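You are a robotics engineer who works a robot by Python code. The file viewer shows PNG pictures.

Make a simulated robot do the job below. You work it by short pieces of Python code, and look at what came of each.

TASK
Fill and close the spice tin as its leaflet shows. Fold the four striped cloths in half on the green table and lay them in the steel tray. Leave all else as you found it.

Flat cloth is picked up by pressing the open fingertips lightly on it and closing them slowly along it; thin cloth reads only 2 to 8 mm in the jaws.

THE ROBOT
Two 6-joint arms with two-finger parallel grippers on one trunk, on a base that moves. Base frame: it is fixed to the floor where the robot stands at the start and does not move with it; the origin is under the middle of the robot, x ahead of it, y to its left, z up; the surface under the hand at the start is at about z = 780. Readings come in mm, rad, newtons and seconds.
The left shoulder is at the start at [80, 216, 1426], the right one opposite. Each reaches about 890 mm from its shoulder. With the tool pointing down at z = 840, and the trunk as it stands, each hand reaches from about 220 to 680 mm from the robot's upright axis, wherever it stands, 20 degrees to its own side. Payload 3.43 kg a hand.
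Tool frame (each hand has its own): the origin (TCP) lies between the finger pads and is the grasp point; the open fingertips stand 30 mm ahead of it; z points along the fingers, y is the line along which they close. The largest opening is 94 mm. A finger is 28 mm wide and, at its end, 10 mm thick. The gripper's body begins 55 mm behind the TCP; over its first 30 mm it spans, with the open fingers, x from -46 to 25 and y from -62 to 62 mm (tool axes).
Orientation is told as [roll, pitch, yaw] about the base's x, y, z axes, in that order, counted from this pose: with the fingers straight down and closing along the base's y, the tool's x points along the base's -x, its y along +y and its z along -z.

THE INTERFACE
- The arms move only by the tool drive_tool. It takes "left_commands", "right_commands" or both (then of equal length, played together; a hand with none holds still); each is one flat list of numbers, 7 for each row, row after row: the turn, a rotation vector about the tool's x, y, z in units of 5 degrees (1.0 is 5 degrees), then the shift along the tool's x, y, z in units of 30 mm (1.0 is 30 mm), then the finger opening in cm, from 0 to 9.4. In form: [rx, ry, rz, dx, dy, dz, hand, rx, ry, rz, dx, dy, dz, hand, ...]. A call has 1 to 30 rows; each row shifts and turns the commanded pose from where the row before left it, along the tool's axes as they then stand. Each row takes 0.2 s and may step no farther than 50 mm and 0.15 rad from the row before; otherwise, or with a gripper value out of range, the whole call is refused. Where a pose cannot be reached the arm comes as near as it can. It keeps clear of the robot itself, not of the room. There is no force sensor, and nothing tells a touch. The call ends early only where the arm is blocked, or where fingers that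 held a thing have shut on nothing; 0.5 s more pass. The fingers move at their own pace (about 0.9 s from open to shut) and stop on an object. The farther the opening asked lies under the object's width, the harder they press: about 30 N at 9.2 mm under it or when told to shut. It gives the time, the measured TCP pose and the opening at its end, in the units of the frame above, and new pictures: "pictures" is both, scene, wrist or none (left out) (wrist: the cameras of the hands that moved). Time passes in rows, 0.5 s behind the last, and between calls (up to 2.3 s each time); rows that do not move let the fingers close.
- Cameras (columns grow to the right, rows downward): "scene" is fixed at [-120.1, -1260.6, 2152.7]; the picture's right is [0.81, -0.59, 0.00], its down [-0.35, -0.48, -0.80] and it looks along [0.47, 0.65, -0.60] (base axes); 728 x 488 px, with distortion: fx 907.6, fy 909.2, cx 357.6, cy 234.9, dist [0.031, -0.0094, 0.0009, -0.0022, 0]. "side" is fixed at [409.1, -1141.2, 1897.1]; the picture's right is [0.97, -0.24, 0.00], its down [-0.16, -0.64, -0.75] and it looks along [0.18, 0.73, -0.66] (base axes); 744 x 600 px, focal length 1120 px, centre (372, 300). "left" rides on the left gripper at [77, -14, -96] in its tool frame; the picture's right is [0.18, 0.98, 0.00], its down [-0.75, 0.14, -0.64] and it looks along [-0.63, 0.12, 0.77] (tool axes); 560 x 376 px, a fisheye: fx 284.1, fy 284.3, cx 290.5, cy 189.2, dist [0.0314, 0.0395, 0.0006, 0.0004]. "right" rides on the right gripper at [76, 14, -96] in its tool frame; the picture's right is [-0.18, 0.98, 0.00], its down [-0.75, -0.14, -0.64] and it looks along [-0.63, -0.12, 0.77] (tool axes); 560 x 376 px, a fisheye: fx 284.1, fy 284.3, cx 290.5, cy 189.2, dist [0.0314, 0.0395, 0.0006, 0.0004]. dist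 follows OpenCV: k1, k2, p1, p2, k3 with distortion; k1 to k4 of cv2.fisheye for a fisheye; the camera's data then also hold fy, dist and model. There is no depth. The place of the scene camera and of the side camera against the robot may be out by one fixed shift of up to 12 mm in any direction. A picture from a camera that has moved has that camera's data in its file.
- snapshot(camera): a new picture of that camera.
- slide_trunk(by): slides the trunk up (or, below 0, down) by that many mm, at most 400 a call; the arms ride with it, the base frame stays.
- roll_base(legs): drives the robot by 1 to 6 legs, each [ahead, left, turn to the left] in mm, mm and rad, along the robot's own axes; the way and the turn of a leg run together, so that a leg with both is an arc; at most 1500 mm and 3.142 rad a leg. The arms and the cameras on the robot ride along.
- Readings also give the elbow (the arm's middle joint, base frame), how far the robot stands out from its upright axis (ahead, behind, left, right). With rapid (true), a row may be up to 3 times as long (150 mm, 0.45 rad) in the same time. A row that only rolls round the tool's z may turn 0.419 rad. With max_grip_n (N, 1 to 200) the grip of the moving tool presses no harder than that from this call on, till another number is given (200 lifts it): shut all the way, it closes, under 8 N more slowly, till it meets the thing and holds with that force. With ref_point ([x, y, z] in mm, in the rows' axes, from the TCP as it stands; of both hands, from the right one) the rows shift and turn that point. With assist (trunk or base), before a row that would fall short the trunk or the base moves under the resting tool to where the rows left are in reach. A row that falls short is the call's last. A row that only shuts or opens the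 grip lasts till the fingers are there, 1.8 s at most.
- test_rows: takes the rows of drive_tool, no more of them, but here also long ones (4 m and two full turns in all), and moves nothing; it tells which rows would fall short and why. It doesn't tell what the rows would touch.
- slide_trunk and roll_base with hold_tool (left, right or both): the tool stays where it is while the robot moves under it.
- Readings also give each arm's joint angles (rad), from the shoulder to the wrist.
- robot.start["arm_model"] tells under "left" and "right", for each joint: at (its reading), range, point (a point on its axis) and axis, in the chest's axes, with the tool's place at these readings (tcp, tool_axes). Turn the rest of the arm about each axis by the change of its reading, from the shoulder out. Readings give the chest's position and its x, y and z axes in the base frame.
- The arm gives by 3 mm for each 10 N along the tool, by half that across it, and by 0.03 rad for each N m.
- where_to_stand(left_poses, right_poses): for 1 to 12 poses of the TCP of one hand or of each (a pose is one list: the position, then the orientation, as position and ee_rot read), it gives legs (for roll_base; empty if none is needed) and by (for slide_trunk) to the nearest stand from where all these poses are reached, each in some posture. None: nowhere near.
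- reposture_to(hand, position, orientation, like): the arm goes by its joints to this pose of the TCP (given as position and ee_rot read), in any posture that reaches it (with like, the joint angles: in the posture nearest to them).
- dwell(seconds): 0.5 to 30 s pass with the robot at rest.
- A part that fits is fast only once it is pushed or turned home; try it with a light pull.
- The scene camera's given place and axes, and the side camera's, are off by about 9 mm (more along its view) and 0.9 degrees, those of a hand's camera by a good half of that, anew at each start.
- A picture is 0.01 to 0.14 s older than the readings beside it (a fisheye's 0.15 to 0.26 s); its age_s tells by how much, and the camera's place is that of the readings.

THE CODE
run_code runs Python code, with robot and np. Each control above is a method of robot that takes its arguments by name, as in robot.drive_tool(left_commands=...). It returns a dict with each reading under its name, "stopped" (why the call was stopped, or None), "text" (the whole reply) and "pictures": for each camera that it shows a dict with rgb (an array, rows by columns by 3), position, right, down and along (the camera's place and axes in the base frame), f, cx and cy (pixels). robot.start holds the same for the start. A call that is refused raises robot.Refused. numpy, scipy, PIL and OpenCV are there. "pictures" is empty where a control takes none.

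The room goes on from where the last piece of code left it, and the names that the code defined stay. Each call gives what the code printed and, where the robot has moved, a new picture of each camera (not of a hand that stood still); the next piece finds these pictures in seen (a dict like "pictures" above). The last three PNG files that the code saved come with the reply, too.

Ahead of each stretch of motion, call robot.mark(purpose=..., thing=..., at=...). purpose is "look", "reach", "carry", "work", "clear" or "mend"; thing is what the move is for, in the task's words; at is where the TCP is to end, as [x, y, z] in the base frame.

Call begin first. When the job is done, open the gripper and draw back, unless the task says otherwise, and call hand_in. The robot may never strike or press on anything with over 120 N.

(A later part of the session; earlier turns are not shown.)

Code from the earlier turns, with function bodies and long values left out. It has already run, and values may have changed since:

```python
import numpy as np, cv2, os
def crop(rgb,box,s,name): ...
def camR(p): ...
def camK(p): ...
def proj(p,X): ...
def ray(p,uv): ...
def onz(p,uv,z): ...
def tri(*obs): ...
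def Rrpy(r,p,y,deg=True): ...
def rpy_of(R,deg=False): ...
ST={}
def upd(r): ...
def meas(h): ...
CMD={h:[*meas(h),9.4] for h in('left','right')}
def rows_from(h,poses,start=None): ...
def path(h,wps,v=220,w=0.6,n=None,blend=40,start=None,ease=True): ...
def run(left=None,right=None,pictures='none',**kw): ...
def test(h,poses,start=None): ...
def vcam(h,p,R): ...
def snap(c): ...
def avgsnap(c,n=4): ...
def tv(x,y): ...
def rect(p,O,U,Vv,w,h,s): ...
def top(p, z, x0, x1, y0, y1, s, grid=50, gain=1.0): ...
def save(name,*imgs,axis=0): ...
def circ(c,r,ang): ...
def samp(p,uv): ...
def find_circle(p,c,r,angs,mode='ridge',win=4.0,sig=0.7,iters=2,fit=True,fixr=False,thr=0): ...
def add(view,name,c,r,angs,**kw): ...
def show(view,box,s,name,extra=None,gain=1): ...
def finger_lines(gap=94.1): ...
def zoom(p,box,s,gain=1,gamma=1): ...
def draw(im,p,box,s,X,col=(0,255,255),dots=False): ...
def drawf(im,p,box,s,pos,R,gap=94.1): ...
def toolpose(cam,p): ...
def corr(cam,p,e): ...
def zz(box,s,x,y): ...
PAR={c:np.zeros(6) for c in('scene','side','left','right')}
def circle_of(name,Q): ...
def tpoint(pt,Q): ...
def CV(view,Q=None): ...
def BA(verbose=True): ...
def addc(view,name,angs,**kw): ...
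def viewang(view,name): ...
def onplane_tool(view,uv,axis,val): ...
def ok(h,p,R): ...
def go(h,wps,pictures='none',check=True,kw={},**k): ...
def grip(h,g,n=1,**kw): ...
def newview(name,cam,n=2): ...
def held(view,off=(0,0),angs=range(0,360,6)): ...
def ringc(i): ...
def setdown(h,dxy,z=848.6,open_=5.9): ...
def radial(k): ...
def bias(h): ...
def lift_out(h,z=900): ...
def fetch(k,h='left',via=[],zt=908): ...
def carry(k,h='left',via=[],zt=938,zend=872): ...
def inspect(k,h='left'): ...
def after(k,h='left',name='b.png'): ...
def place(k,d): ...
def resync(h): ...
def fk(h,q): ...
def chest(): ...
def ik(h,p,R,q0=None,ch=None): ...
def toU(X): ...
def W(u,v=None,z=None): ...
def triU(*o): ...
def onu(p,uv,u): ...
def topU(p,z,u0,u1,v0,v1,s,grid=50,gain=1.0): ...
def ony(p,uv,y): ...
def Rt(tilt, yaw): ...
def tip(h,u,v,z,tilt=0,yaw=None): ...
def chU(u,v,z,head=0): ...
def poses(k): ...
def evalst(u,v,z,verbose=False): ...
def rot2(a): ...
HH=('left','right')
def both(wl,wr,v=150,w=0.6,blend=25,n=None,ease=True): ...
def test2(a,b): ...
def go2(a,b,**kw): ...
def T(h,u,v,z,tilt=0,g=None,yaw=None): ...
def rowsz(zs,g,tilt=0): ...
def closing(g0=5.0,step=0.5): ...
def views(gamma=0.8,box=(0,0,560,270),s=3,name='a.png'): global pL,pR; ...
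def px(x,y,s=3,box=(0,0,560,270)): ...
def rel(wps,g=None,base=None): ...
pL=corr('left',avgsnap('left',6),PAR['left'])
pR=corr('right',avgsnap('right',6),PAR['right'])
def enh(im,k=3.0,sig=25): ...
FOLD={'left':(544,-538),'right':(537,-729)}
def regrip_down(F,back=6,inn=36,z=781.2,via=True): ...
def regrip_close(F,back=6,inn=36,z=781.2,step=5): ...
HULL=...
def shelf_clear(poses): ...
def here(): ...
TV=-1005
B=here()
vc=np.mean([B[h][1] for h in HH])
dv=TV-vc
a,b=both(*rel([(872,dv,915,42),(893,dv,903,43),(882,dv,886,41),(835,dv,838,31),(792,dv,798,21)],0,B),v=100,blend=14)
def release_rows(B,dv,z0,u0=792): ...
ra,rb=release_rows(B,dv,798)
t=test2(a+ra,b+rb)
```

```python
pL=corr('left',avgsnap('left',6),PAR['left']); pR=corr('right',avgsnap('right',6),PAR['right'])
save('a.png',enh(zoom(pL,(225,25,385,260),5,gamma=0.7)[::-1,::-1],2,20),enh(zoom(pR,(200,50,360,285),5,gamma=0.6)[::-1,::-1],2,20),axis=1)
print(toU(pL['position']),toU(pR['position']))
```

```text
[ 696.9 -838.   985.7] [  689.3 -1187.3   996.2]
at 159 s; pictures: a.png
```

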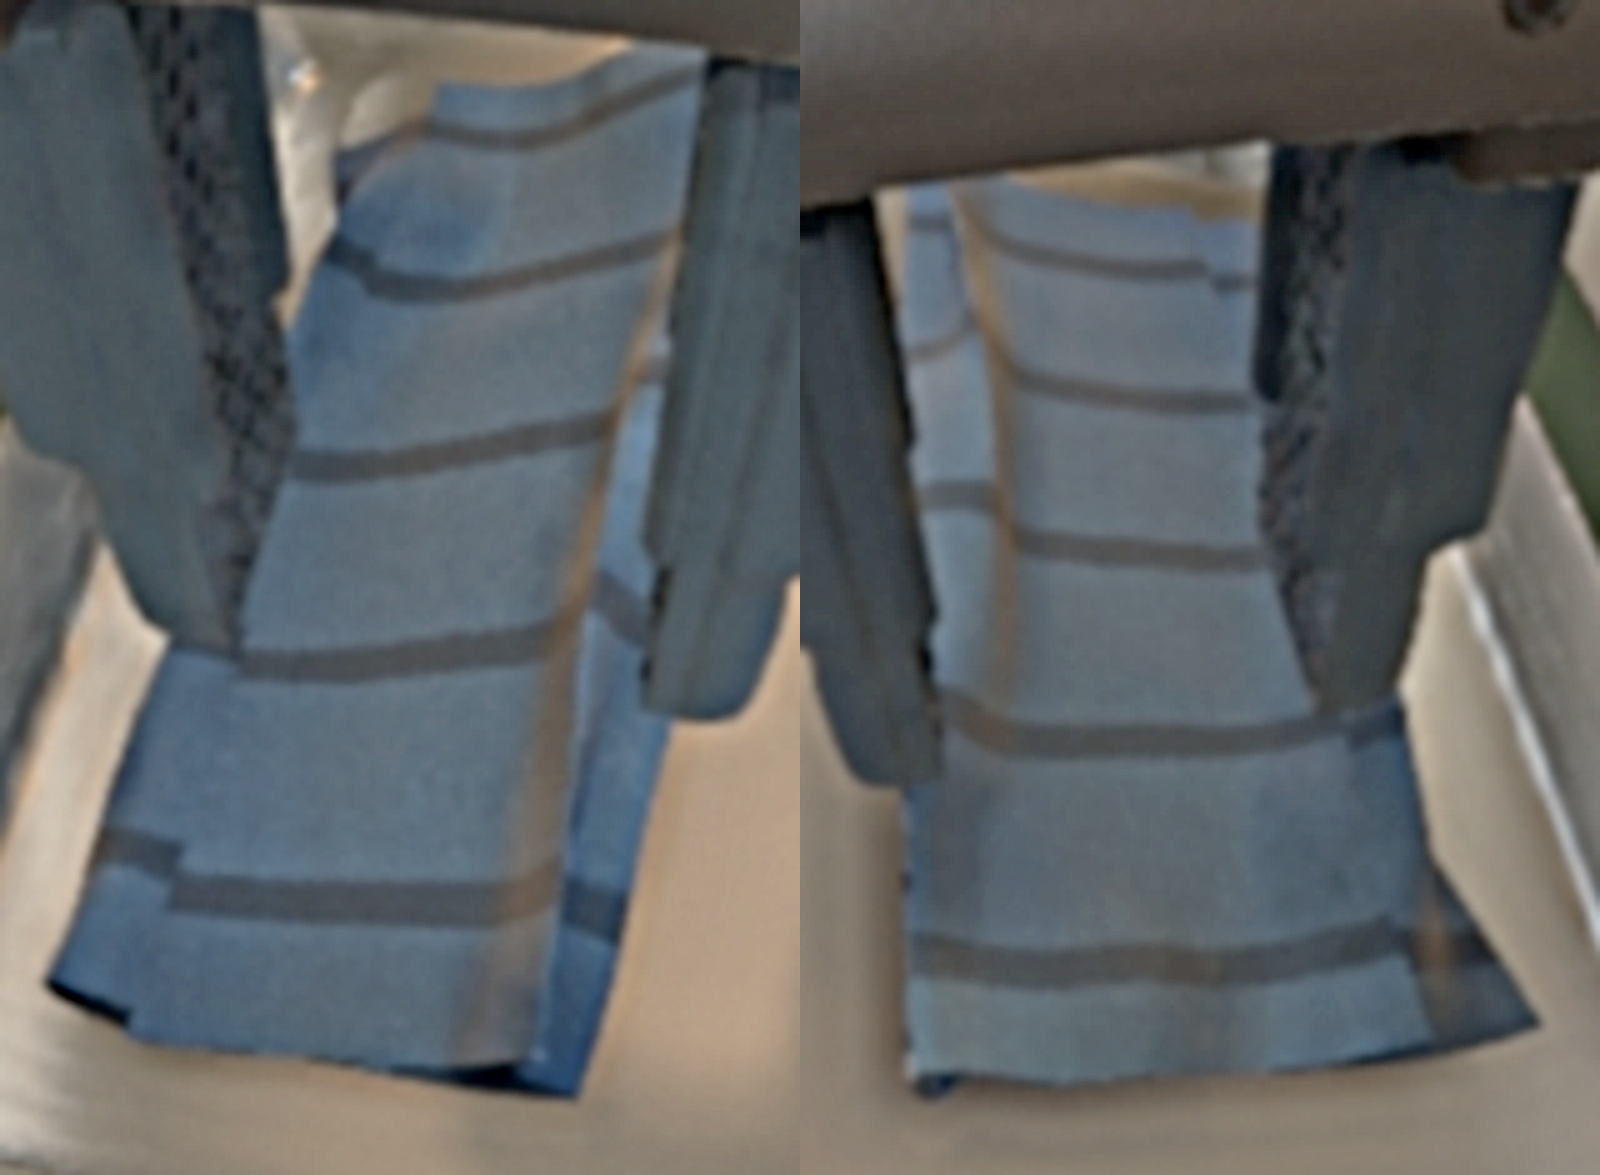

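```python
def corner(h,u,v,z,tilt,g=0.4):
    r=g*5+9.0; t=np.radians(tilt); return T(h,u+r*np.cos(t),v,z+r*np.sin(t),tilt,g)
SV={'left':-902,'right':-1098}
a,b=both(*[[corner(h,825,SV[h],815,38),corner(h,836,SV[h],795,42)] for h in HH],v=110,blend=15)
a+=[corner('left',836,SV['left'],z,42) for z in(789,786,784.5)]; b+=[corner('right',836,SV['right'],z,42) for z in(789,786,784.5)]
da,db=[[corner(h,u,SV[h],784.5,42) for u in(840,846,852,858,863,865)] for h in HH]
t=test2(a+da,b+db); print(t,shelf_clear(a+da))
if t.startswith('every'):
    robot.mark(purpose='mend',thing='folded blue striped cloth in the tray',at=W(850,-1000,813).tolist())
    go2(a,b); views()
```

```text
every row is in reach (83, 461)
left t 161.1 at [ 726.4 -982.4  816.8] rpy [ 42.1   0.  -95.9] gap 3.6 err [-1.  -0.7  2.6] rot err 0.12
right t 161.1 at [  707.8 -1177.1   816.6] rpy [-42.    0.   84.3] gap 3.3 err [ 0.5 -0.5  2.4] rot err 0.16
tips [array([ 843.3, -902.8,  794.5]), array([  844.7, -1098.3,   794.3])]
at 161 s; pictures: scene, right, left, side, a.png
```

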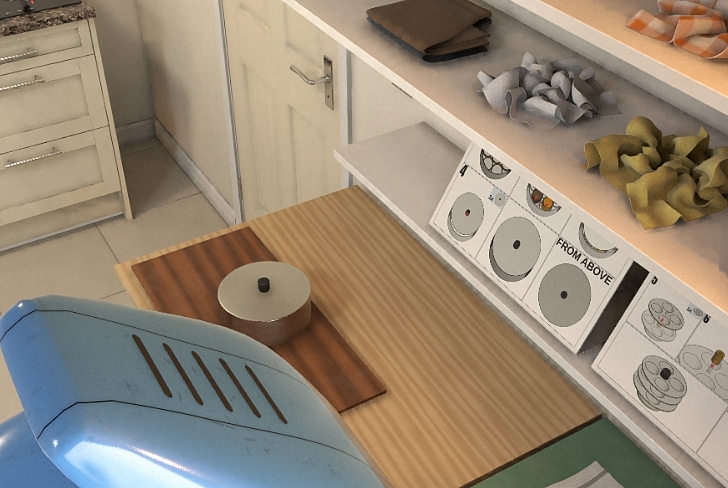

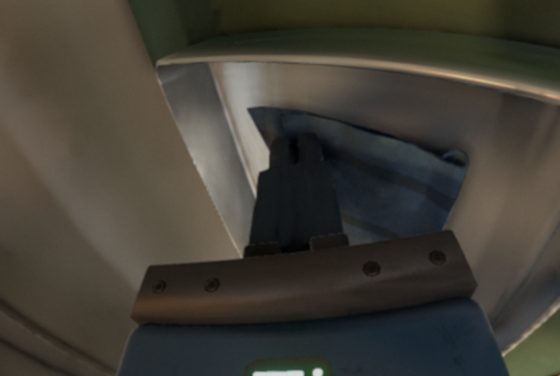

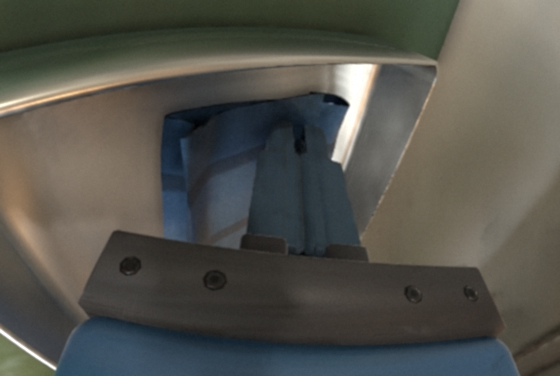

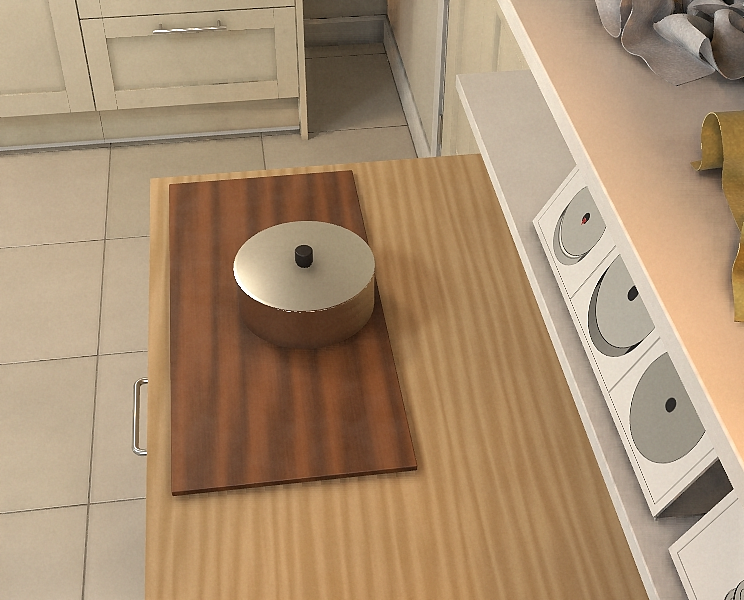

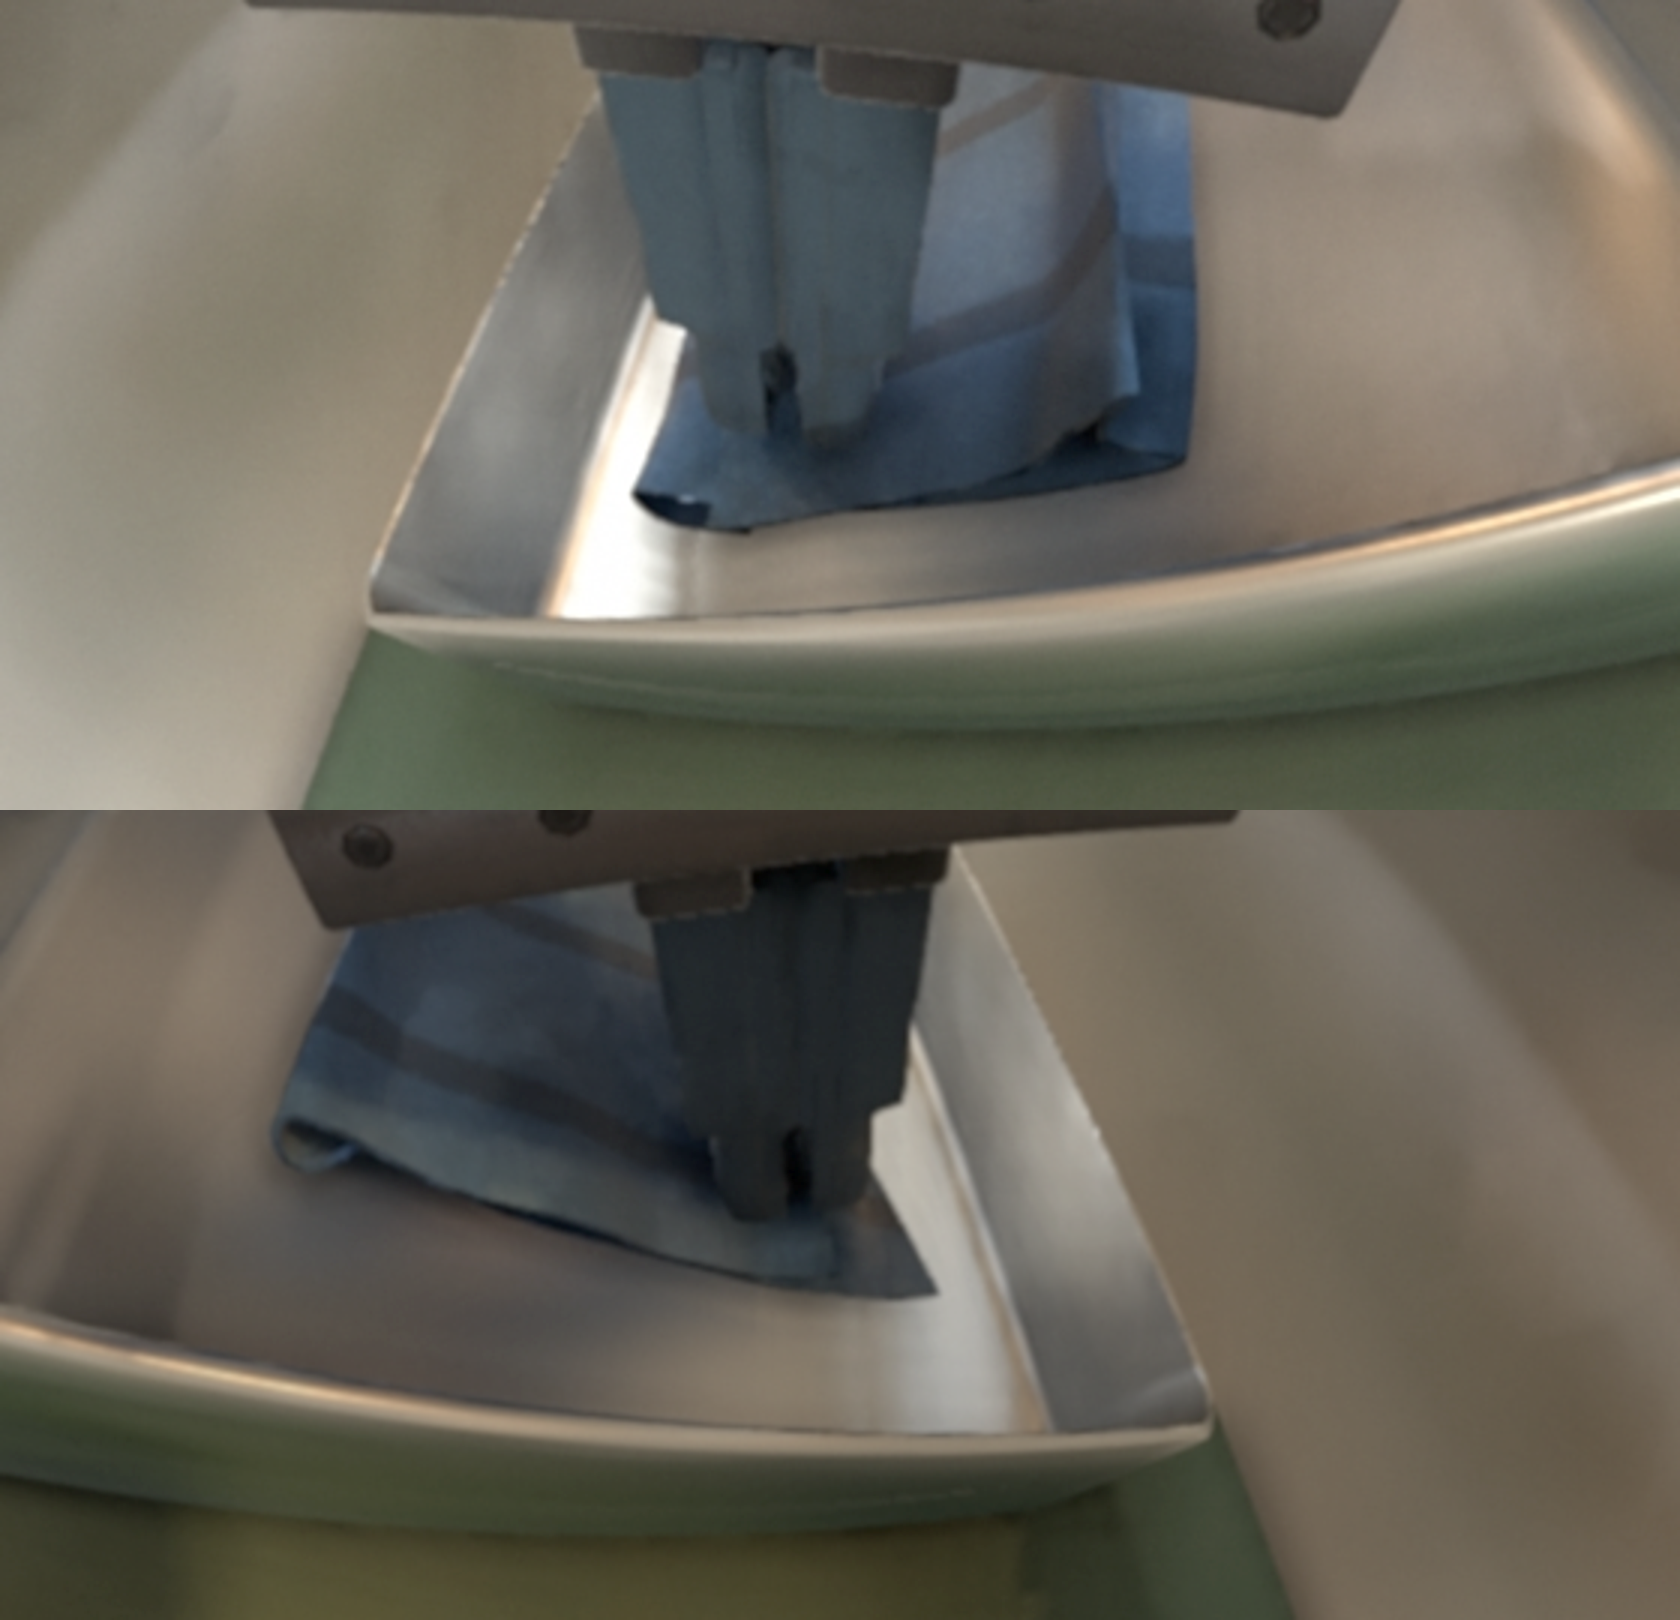

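```python
da,db=[[corner(h,u,SV[h],z,42) for u,z in((836,786.3),(839,786.8),(844,786.8),(850,786.8),(856,786.8),(862,786.8),(865,786.8))] for h in HH]
go2(da,db); views()
save('b.png',topU(pL,788,730,940,-1000,-850,4.5,grid=20,gain=1.3),topU(pR,788,730,940,-1160,-1010,4.5,grid=20,gain=1.7),axis=1)
```

```text
left t 162.9 at [ 755.1 -985.4  817. ] rpy [ 41.9   0.  -95.8] gap 4.0 err [-1.1 -0.7  0.5] rot err 0.14
right t 162.9 at [  735.9 -1180.4   816.8] rpy [-41.7   0.   84.3] gap 3.3 err [-0.2 -0.8  0.3] rot err 0.33
tips [array([ 872.1, -902.8,  794.7]), array([  872.9, -1098.7,   794.4])]
at 163 s; pictures: scene, right, left, side, a.png, b.png
```

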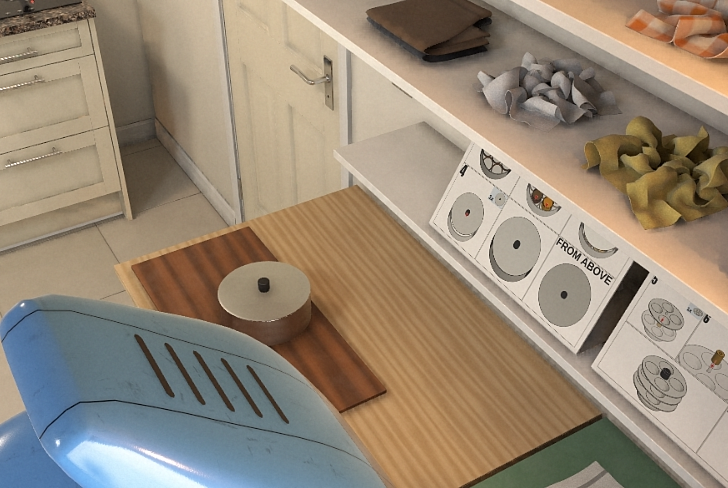

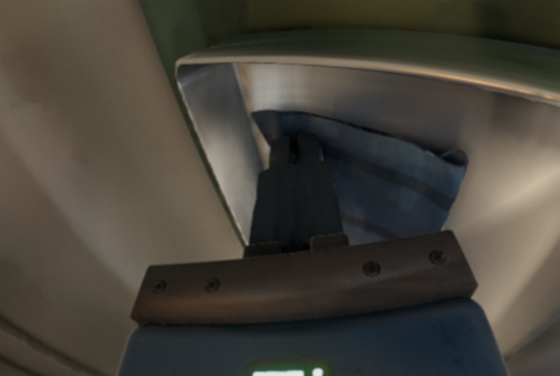

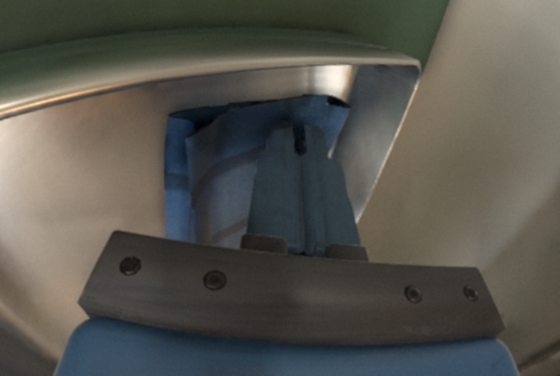

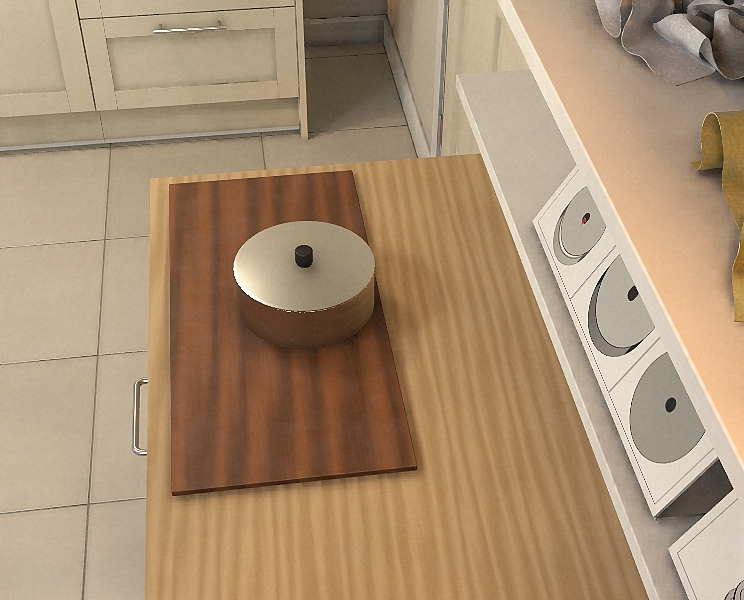

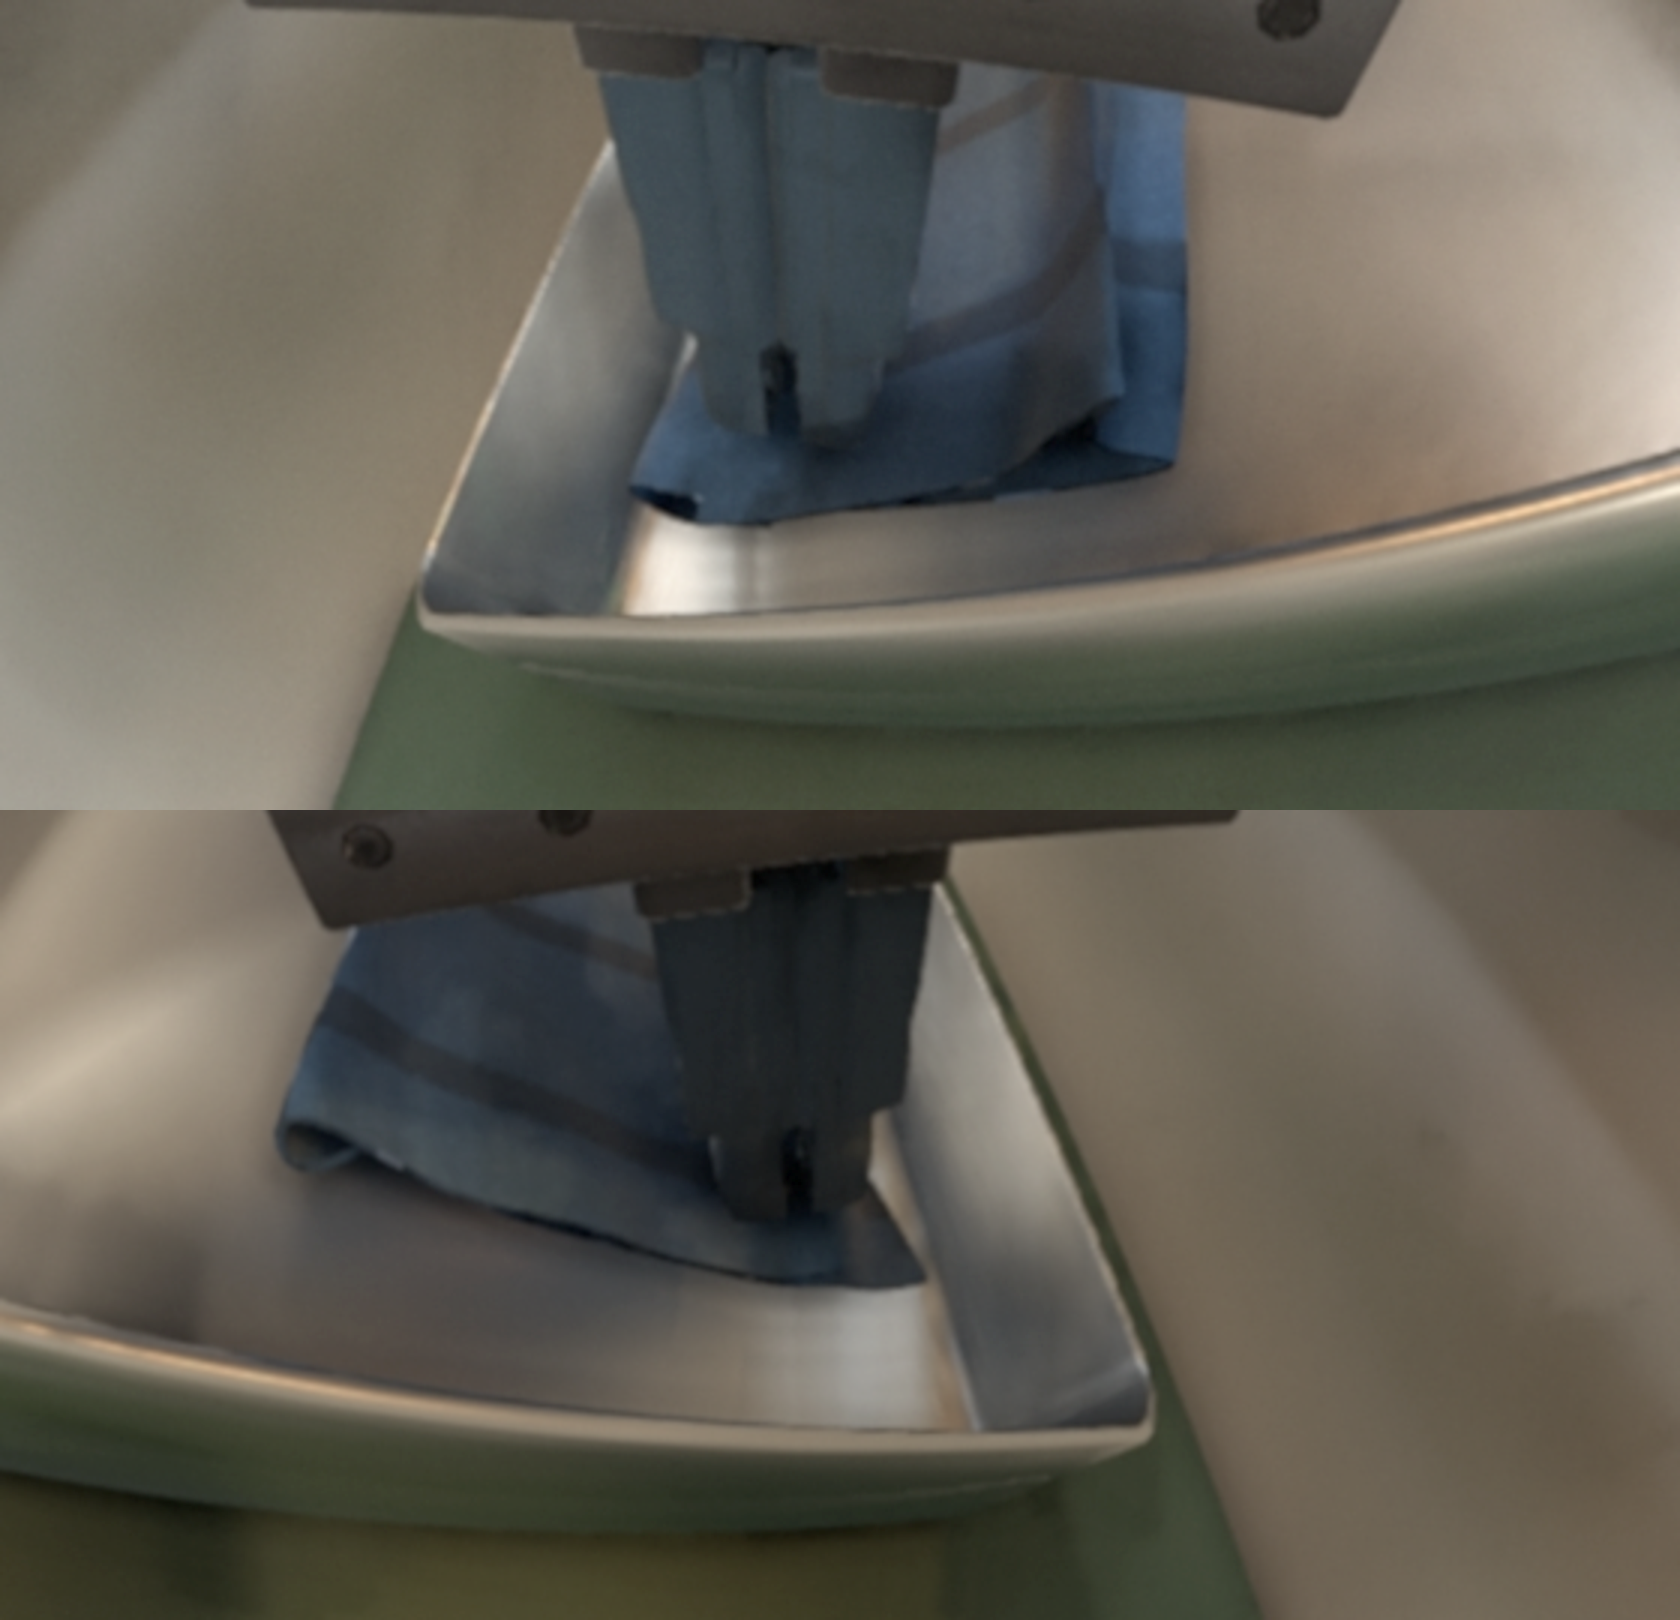

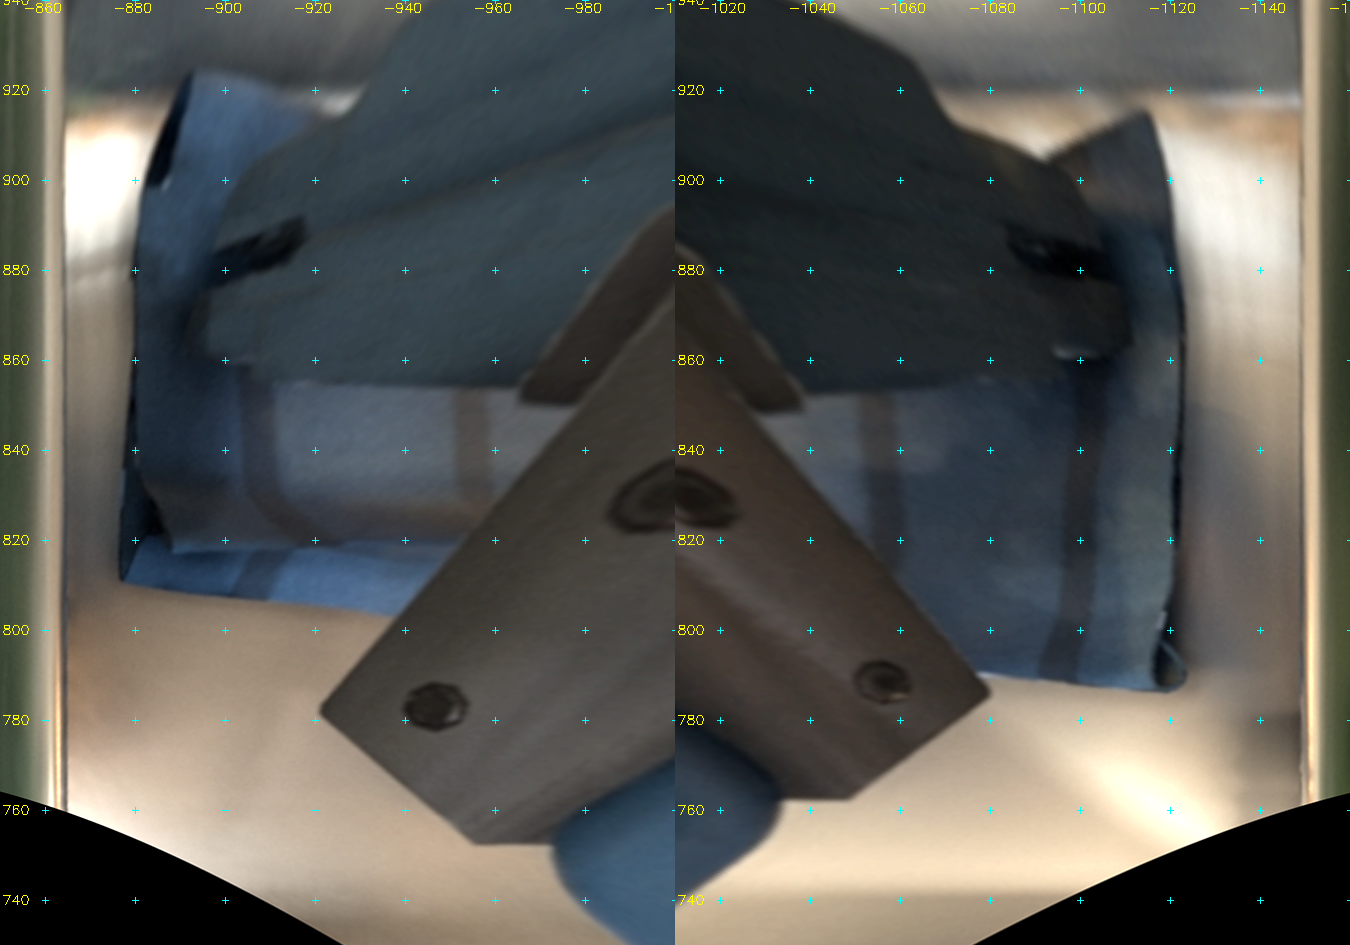

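```python
END={'left':865-66,'right':865-50}
fr=np.array([0.06,0.2,0.38,0.56,0.74,0.9,1.0])
da,db=[[corner(h,865+(END[h]-865)*f,SV[h],786.8,42) for f in fr]+[corner(h,END[h]-2-i*4,SV[h],z,tl,g) for i,(z,tl,g) in enumerate(((791,42,0.4),(803,38,0.4),(818,32,1.6),(832,26,2.4),(842,20,2.6),(846,16,2.6)))] for h in HH]
robot.mark(purpose='mend',thing='folded blue striped cloth in the tray',at=W(770,-1000,880).tolist())
go2(da,db); views()
save('b.png',topU(pL,788,700,900,-1070,-850,3.8,grid=20,gain=1.3),topU(pR,788,700,900,-1160,-940,3.8,grid=20,gain=1.7),axis=1)
```

```text
left t 165.9 at [ 693.  -978.9  880.3] rpy [ 15.8   0.2 -95.9] gap 25.7 err [-0.3 -0.7 -0.6] rot err 0.30
right t 165.9 at [  690.  -1175.4   879. ] rpy [-15.7  -0.   84.3] gap 25.7 err [ 0.8 -0.6 -1.9] rot err 0.34
tips [array([ 797.8, -902.6,  851.4]), array([  814.9, -1098.5,   850.1])]
at 166 s; pictures: scene, right, left, side, a.png, b.png
```

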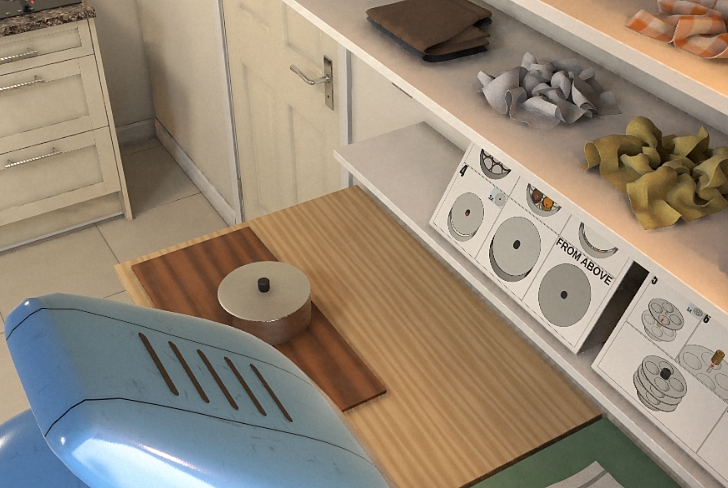

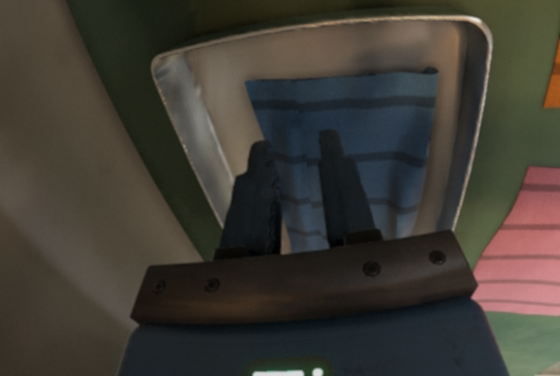

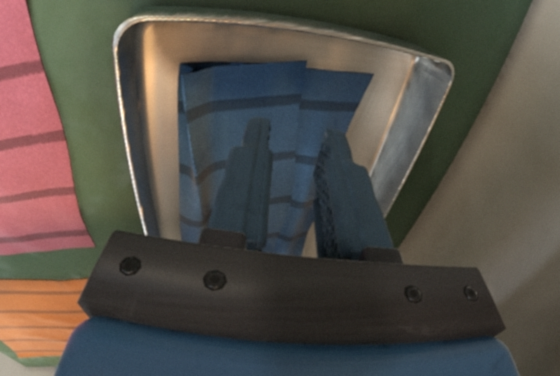

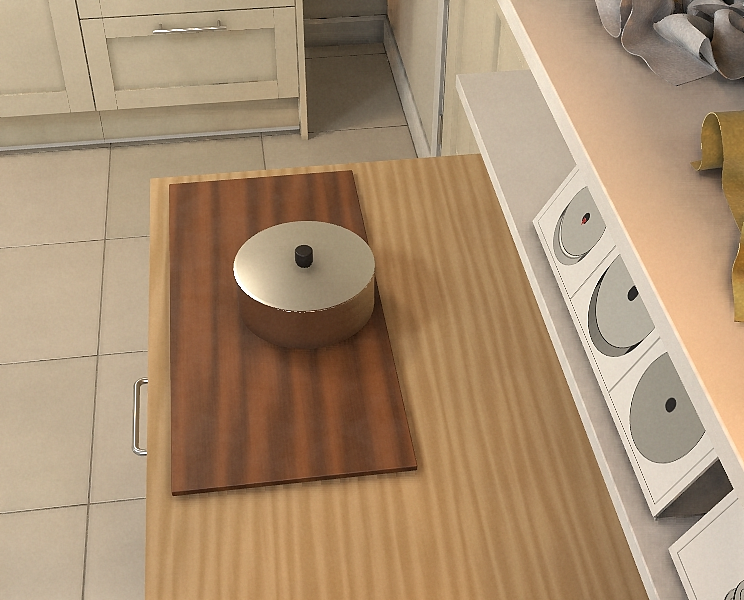

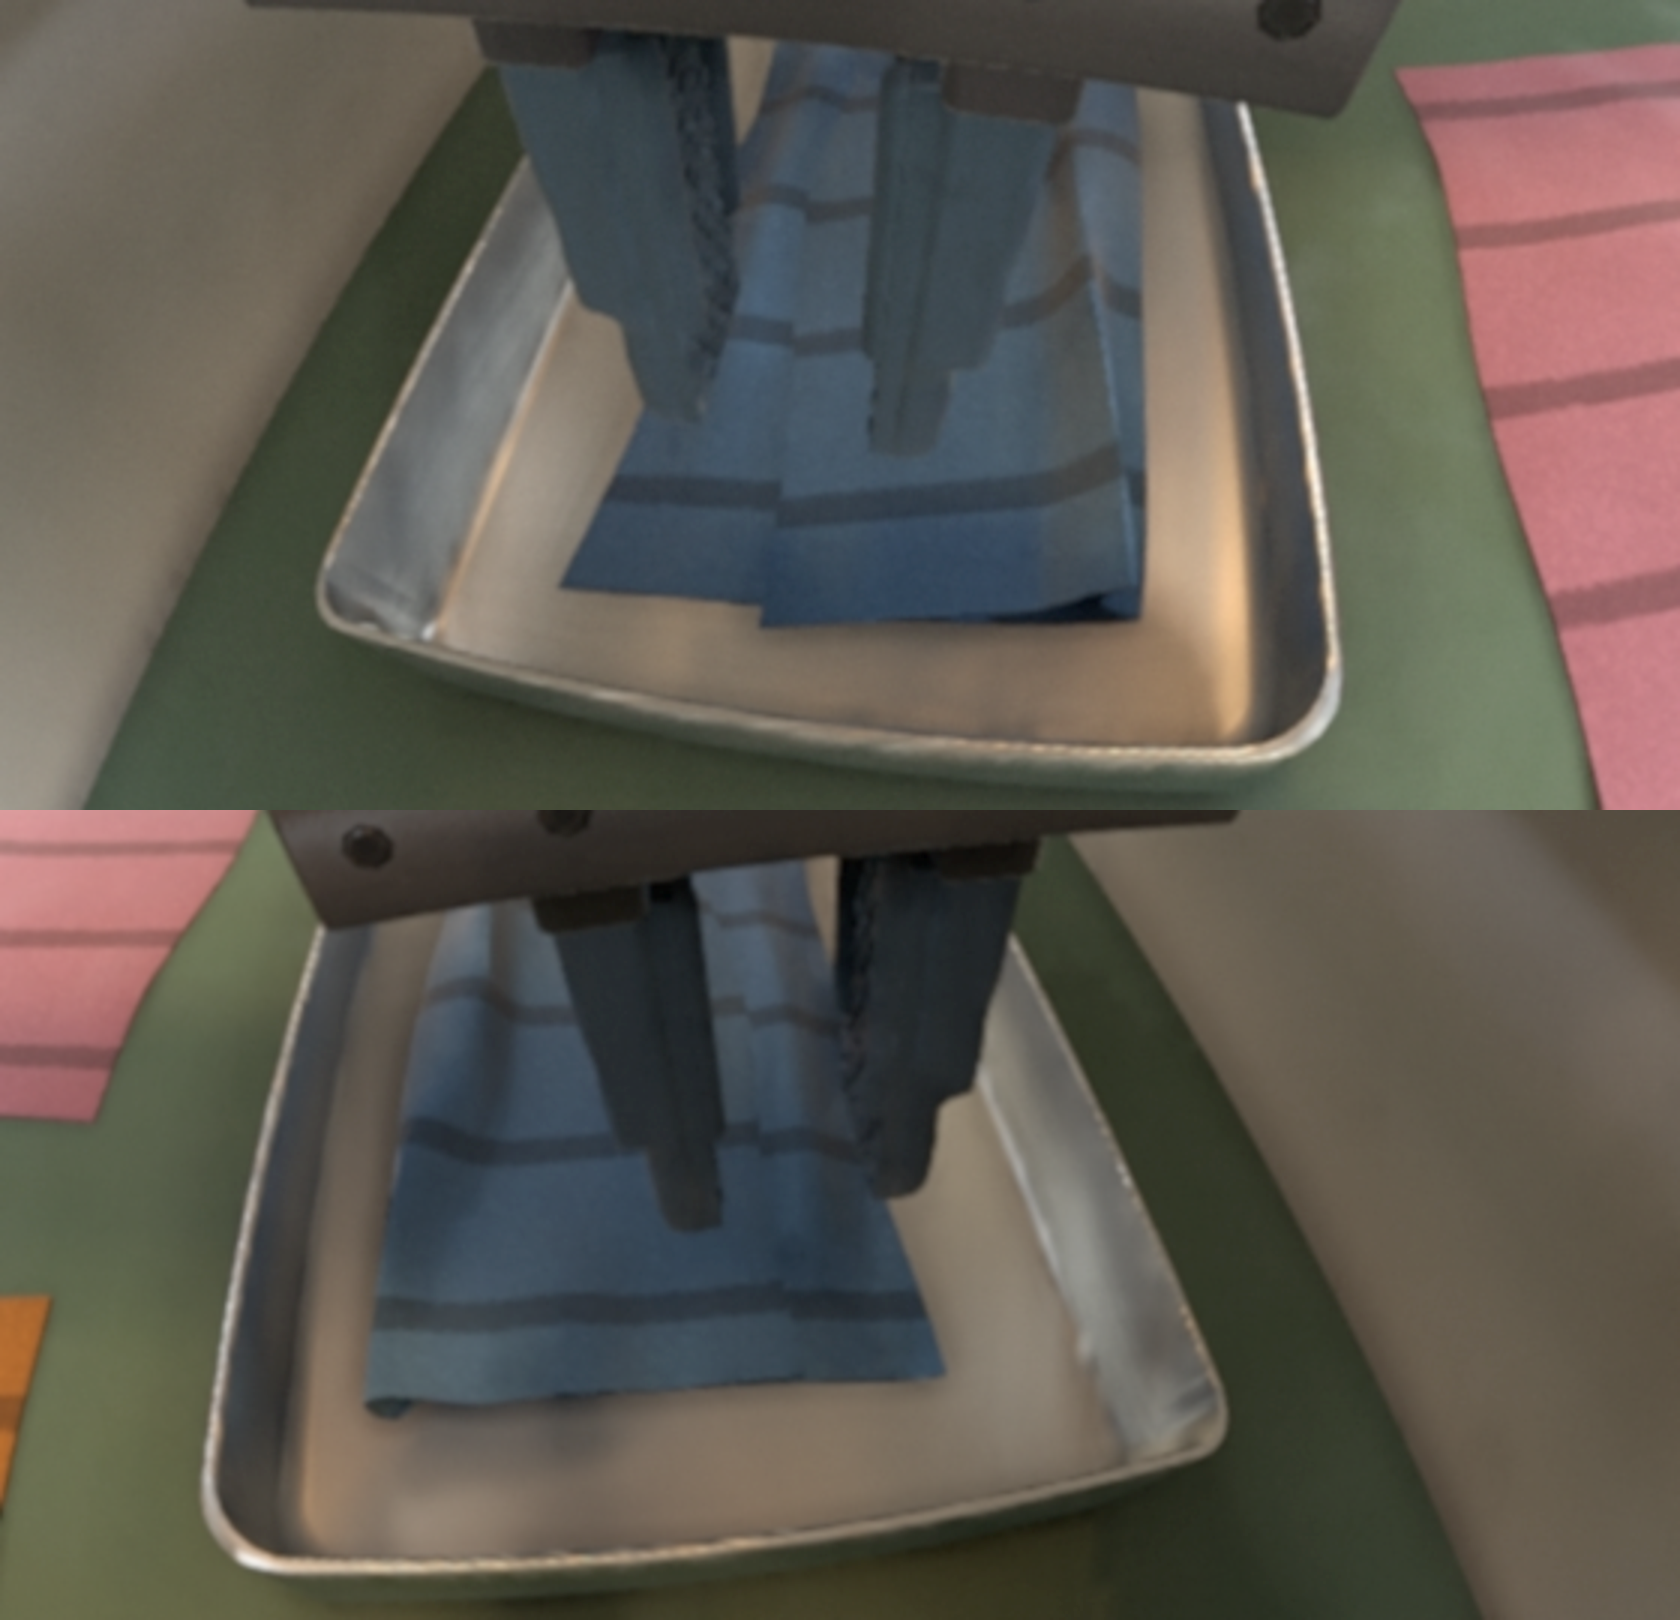

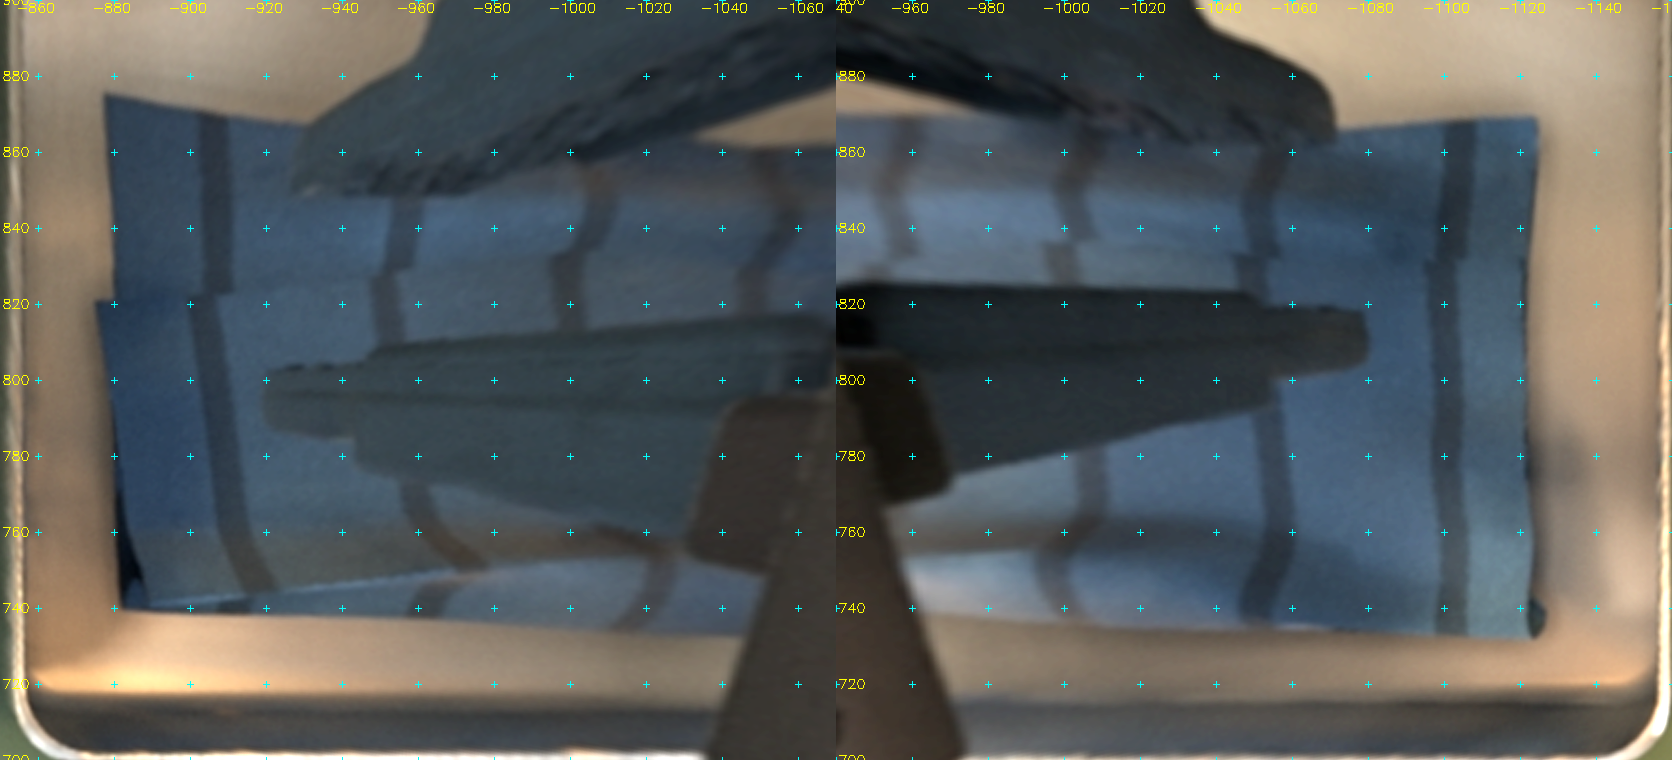

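```python
print(here())
```

```text
{'left': (np.float64(798.1477573106429), np.float64(-902.0000000000001)), 'right': (np.float64(814.1477573106431), np.float64(-1097.9999999999998))}
at 166 s; pictures: none, as the robot has not moved
```

```python
views()
a=topU(pL,787,690,950,-1180,-830,2.6,grid=25); b=topU(pR,787,690,950,-1180,-830,2.6,grid=25)
save('b.png',a,b)
print(ST['text'] if 'text' in ST else ST)
```

```text
{'stopped': None, 'time_s': 165.9, 'left_position': [693.0, -978.9, 880.3], 'left_ee_rot': [0.276, 0.004, -1.674], 'left_finger_gap': 25.7, 'left_joint angles': [-0.374, 0.724, 0.0, 0.958, -0.105, -1.426, -1.19], 'left_elbow': [353.0, -826.0, 1080.0], 'right_position': [690.0, -1175.4, 879.0], 'right_ee_rot': [-0.274, 0.0, 1.471], 'right_finger_gap': 25.7, 'right_joint angles': [-0.038, 0.642, 0.0, 1.101, -0.009, -1.47, -1.541], 'right_elbow': [316.0, -1148.0, 1059.0], 'trunk travel left (down, up)': [-657.0, 183.0], 'robot x, y, heading': [13.5, -907.7, -0.105], 'stands out': [730.0, 400.0, 380.0, 380.0], 'chest position': [13.9, -907.7, 1326.3], 'chest axes': [[0.9942, -0.1074, -0.0007], [0.1074, 0.9942, 0.0], [0.0007, -0.0001, 1.0]], 'arm_model': {'left': {'at': [0.0555, 0.10507, 0.0, 1.90538, 0.00087, -2.00975, -0.0548], 'range': [[-1.8675, 1.8675], [-1.15192, 2.16421], [0.0, 0.0], [0.03491, 2.56563], [-2.86234, 2.86234], [-2.00713, 2.00713], [-3.00197, 3.00197]], 'point': [[79.7, 215.6, 102.1], [79.7, 215.6, 0.2], [91.1, 216.2, -107.9], [154.5, 219.8, -356.3], [262.0, 225.7, -346.5], [457.1, 236.6, -254.6], [457.2, 236.5, -324.6]], 'axis': [[-0.0002, 0.0, 1.0], [0.0555, -0.9985, 0.0], [0.0, 0.0, 0.0], [0.0555, -0.9985, 0.0], [-0.9034, -0.0503, -0.4259], [0.0552, -0.9985, 0.0008], [-0.0009, 0.0007, 1.0]], 'slides': [False, False, False, False, False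, False, False], 'tcp': [457.3, 236.4, -459.6], 'tool_axes': [[-1.0, -0.0003, -0.0009], [-0.0003, 1.0, -0.0007], [0.0009, -0.0007, -1.0]]}, 'right': {'at': [-0.15848, 0.34226, 0.0, 1.66609, 0.0, -2.00835, 0.15848], 'range': [[-1.8675, 1.8675], [-1.15192, 2.16421], [0.0, 0.0], [0.03491, 2.56563], [-2.86234, 2.86234], [-2.00713, 2.00713], [-3.00197, 3.00197]], 'point': [[79.7, -215.7, 102.1], [79.7, -215.7, 0.2], [115.7, -209.9, -102.2], [234.3, -191.0, -328.8], [340.7, -174.0, -319.2], [533.8, -143.1, -227.7], [533.8, -143.1, -297.7]], 'axis': [[0.0002, 0.0, -1.0], [0.1578, -0.9875, 0.0], [0.0, 0.0, 0.0], [0.1578, -0.9875, 0.0], [0.8944, 0.1429, 0.4239], [0.1578, -0.9875, 0.0], [0.0002, 0.0001, -1.0]], 'slides': [False, False, False, False, False, False, False], 'tcp': [533.8, -143.1, -432.7], 'tool_axes': [[-1.0, 0.0001, -0.0002], [0.0001, 1.0, 0.0001], [0.0002, 0.0001, -1.0]]}}, "right joints allow a turn about the tool's z of": [4.538, -1.396], 'taken': '', "left joints allow a turn about the tool's z of": [1.745, -4.189]}
at 166 s; pictures: a.png, b.png
```

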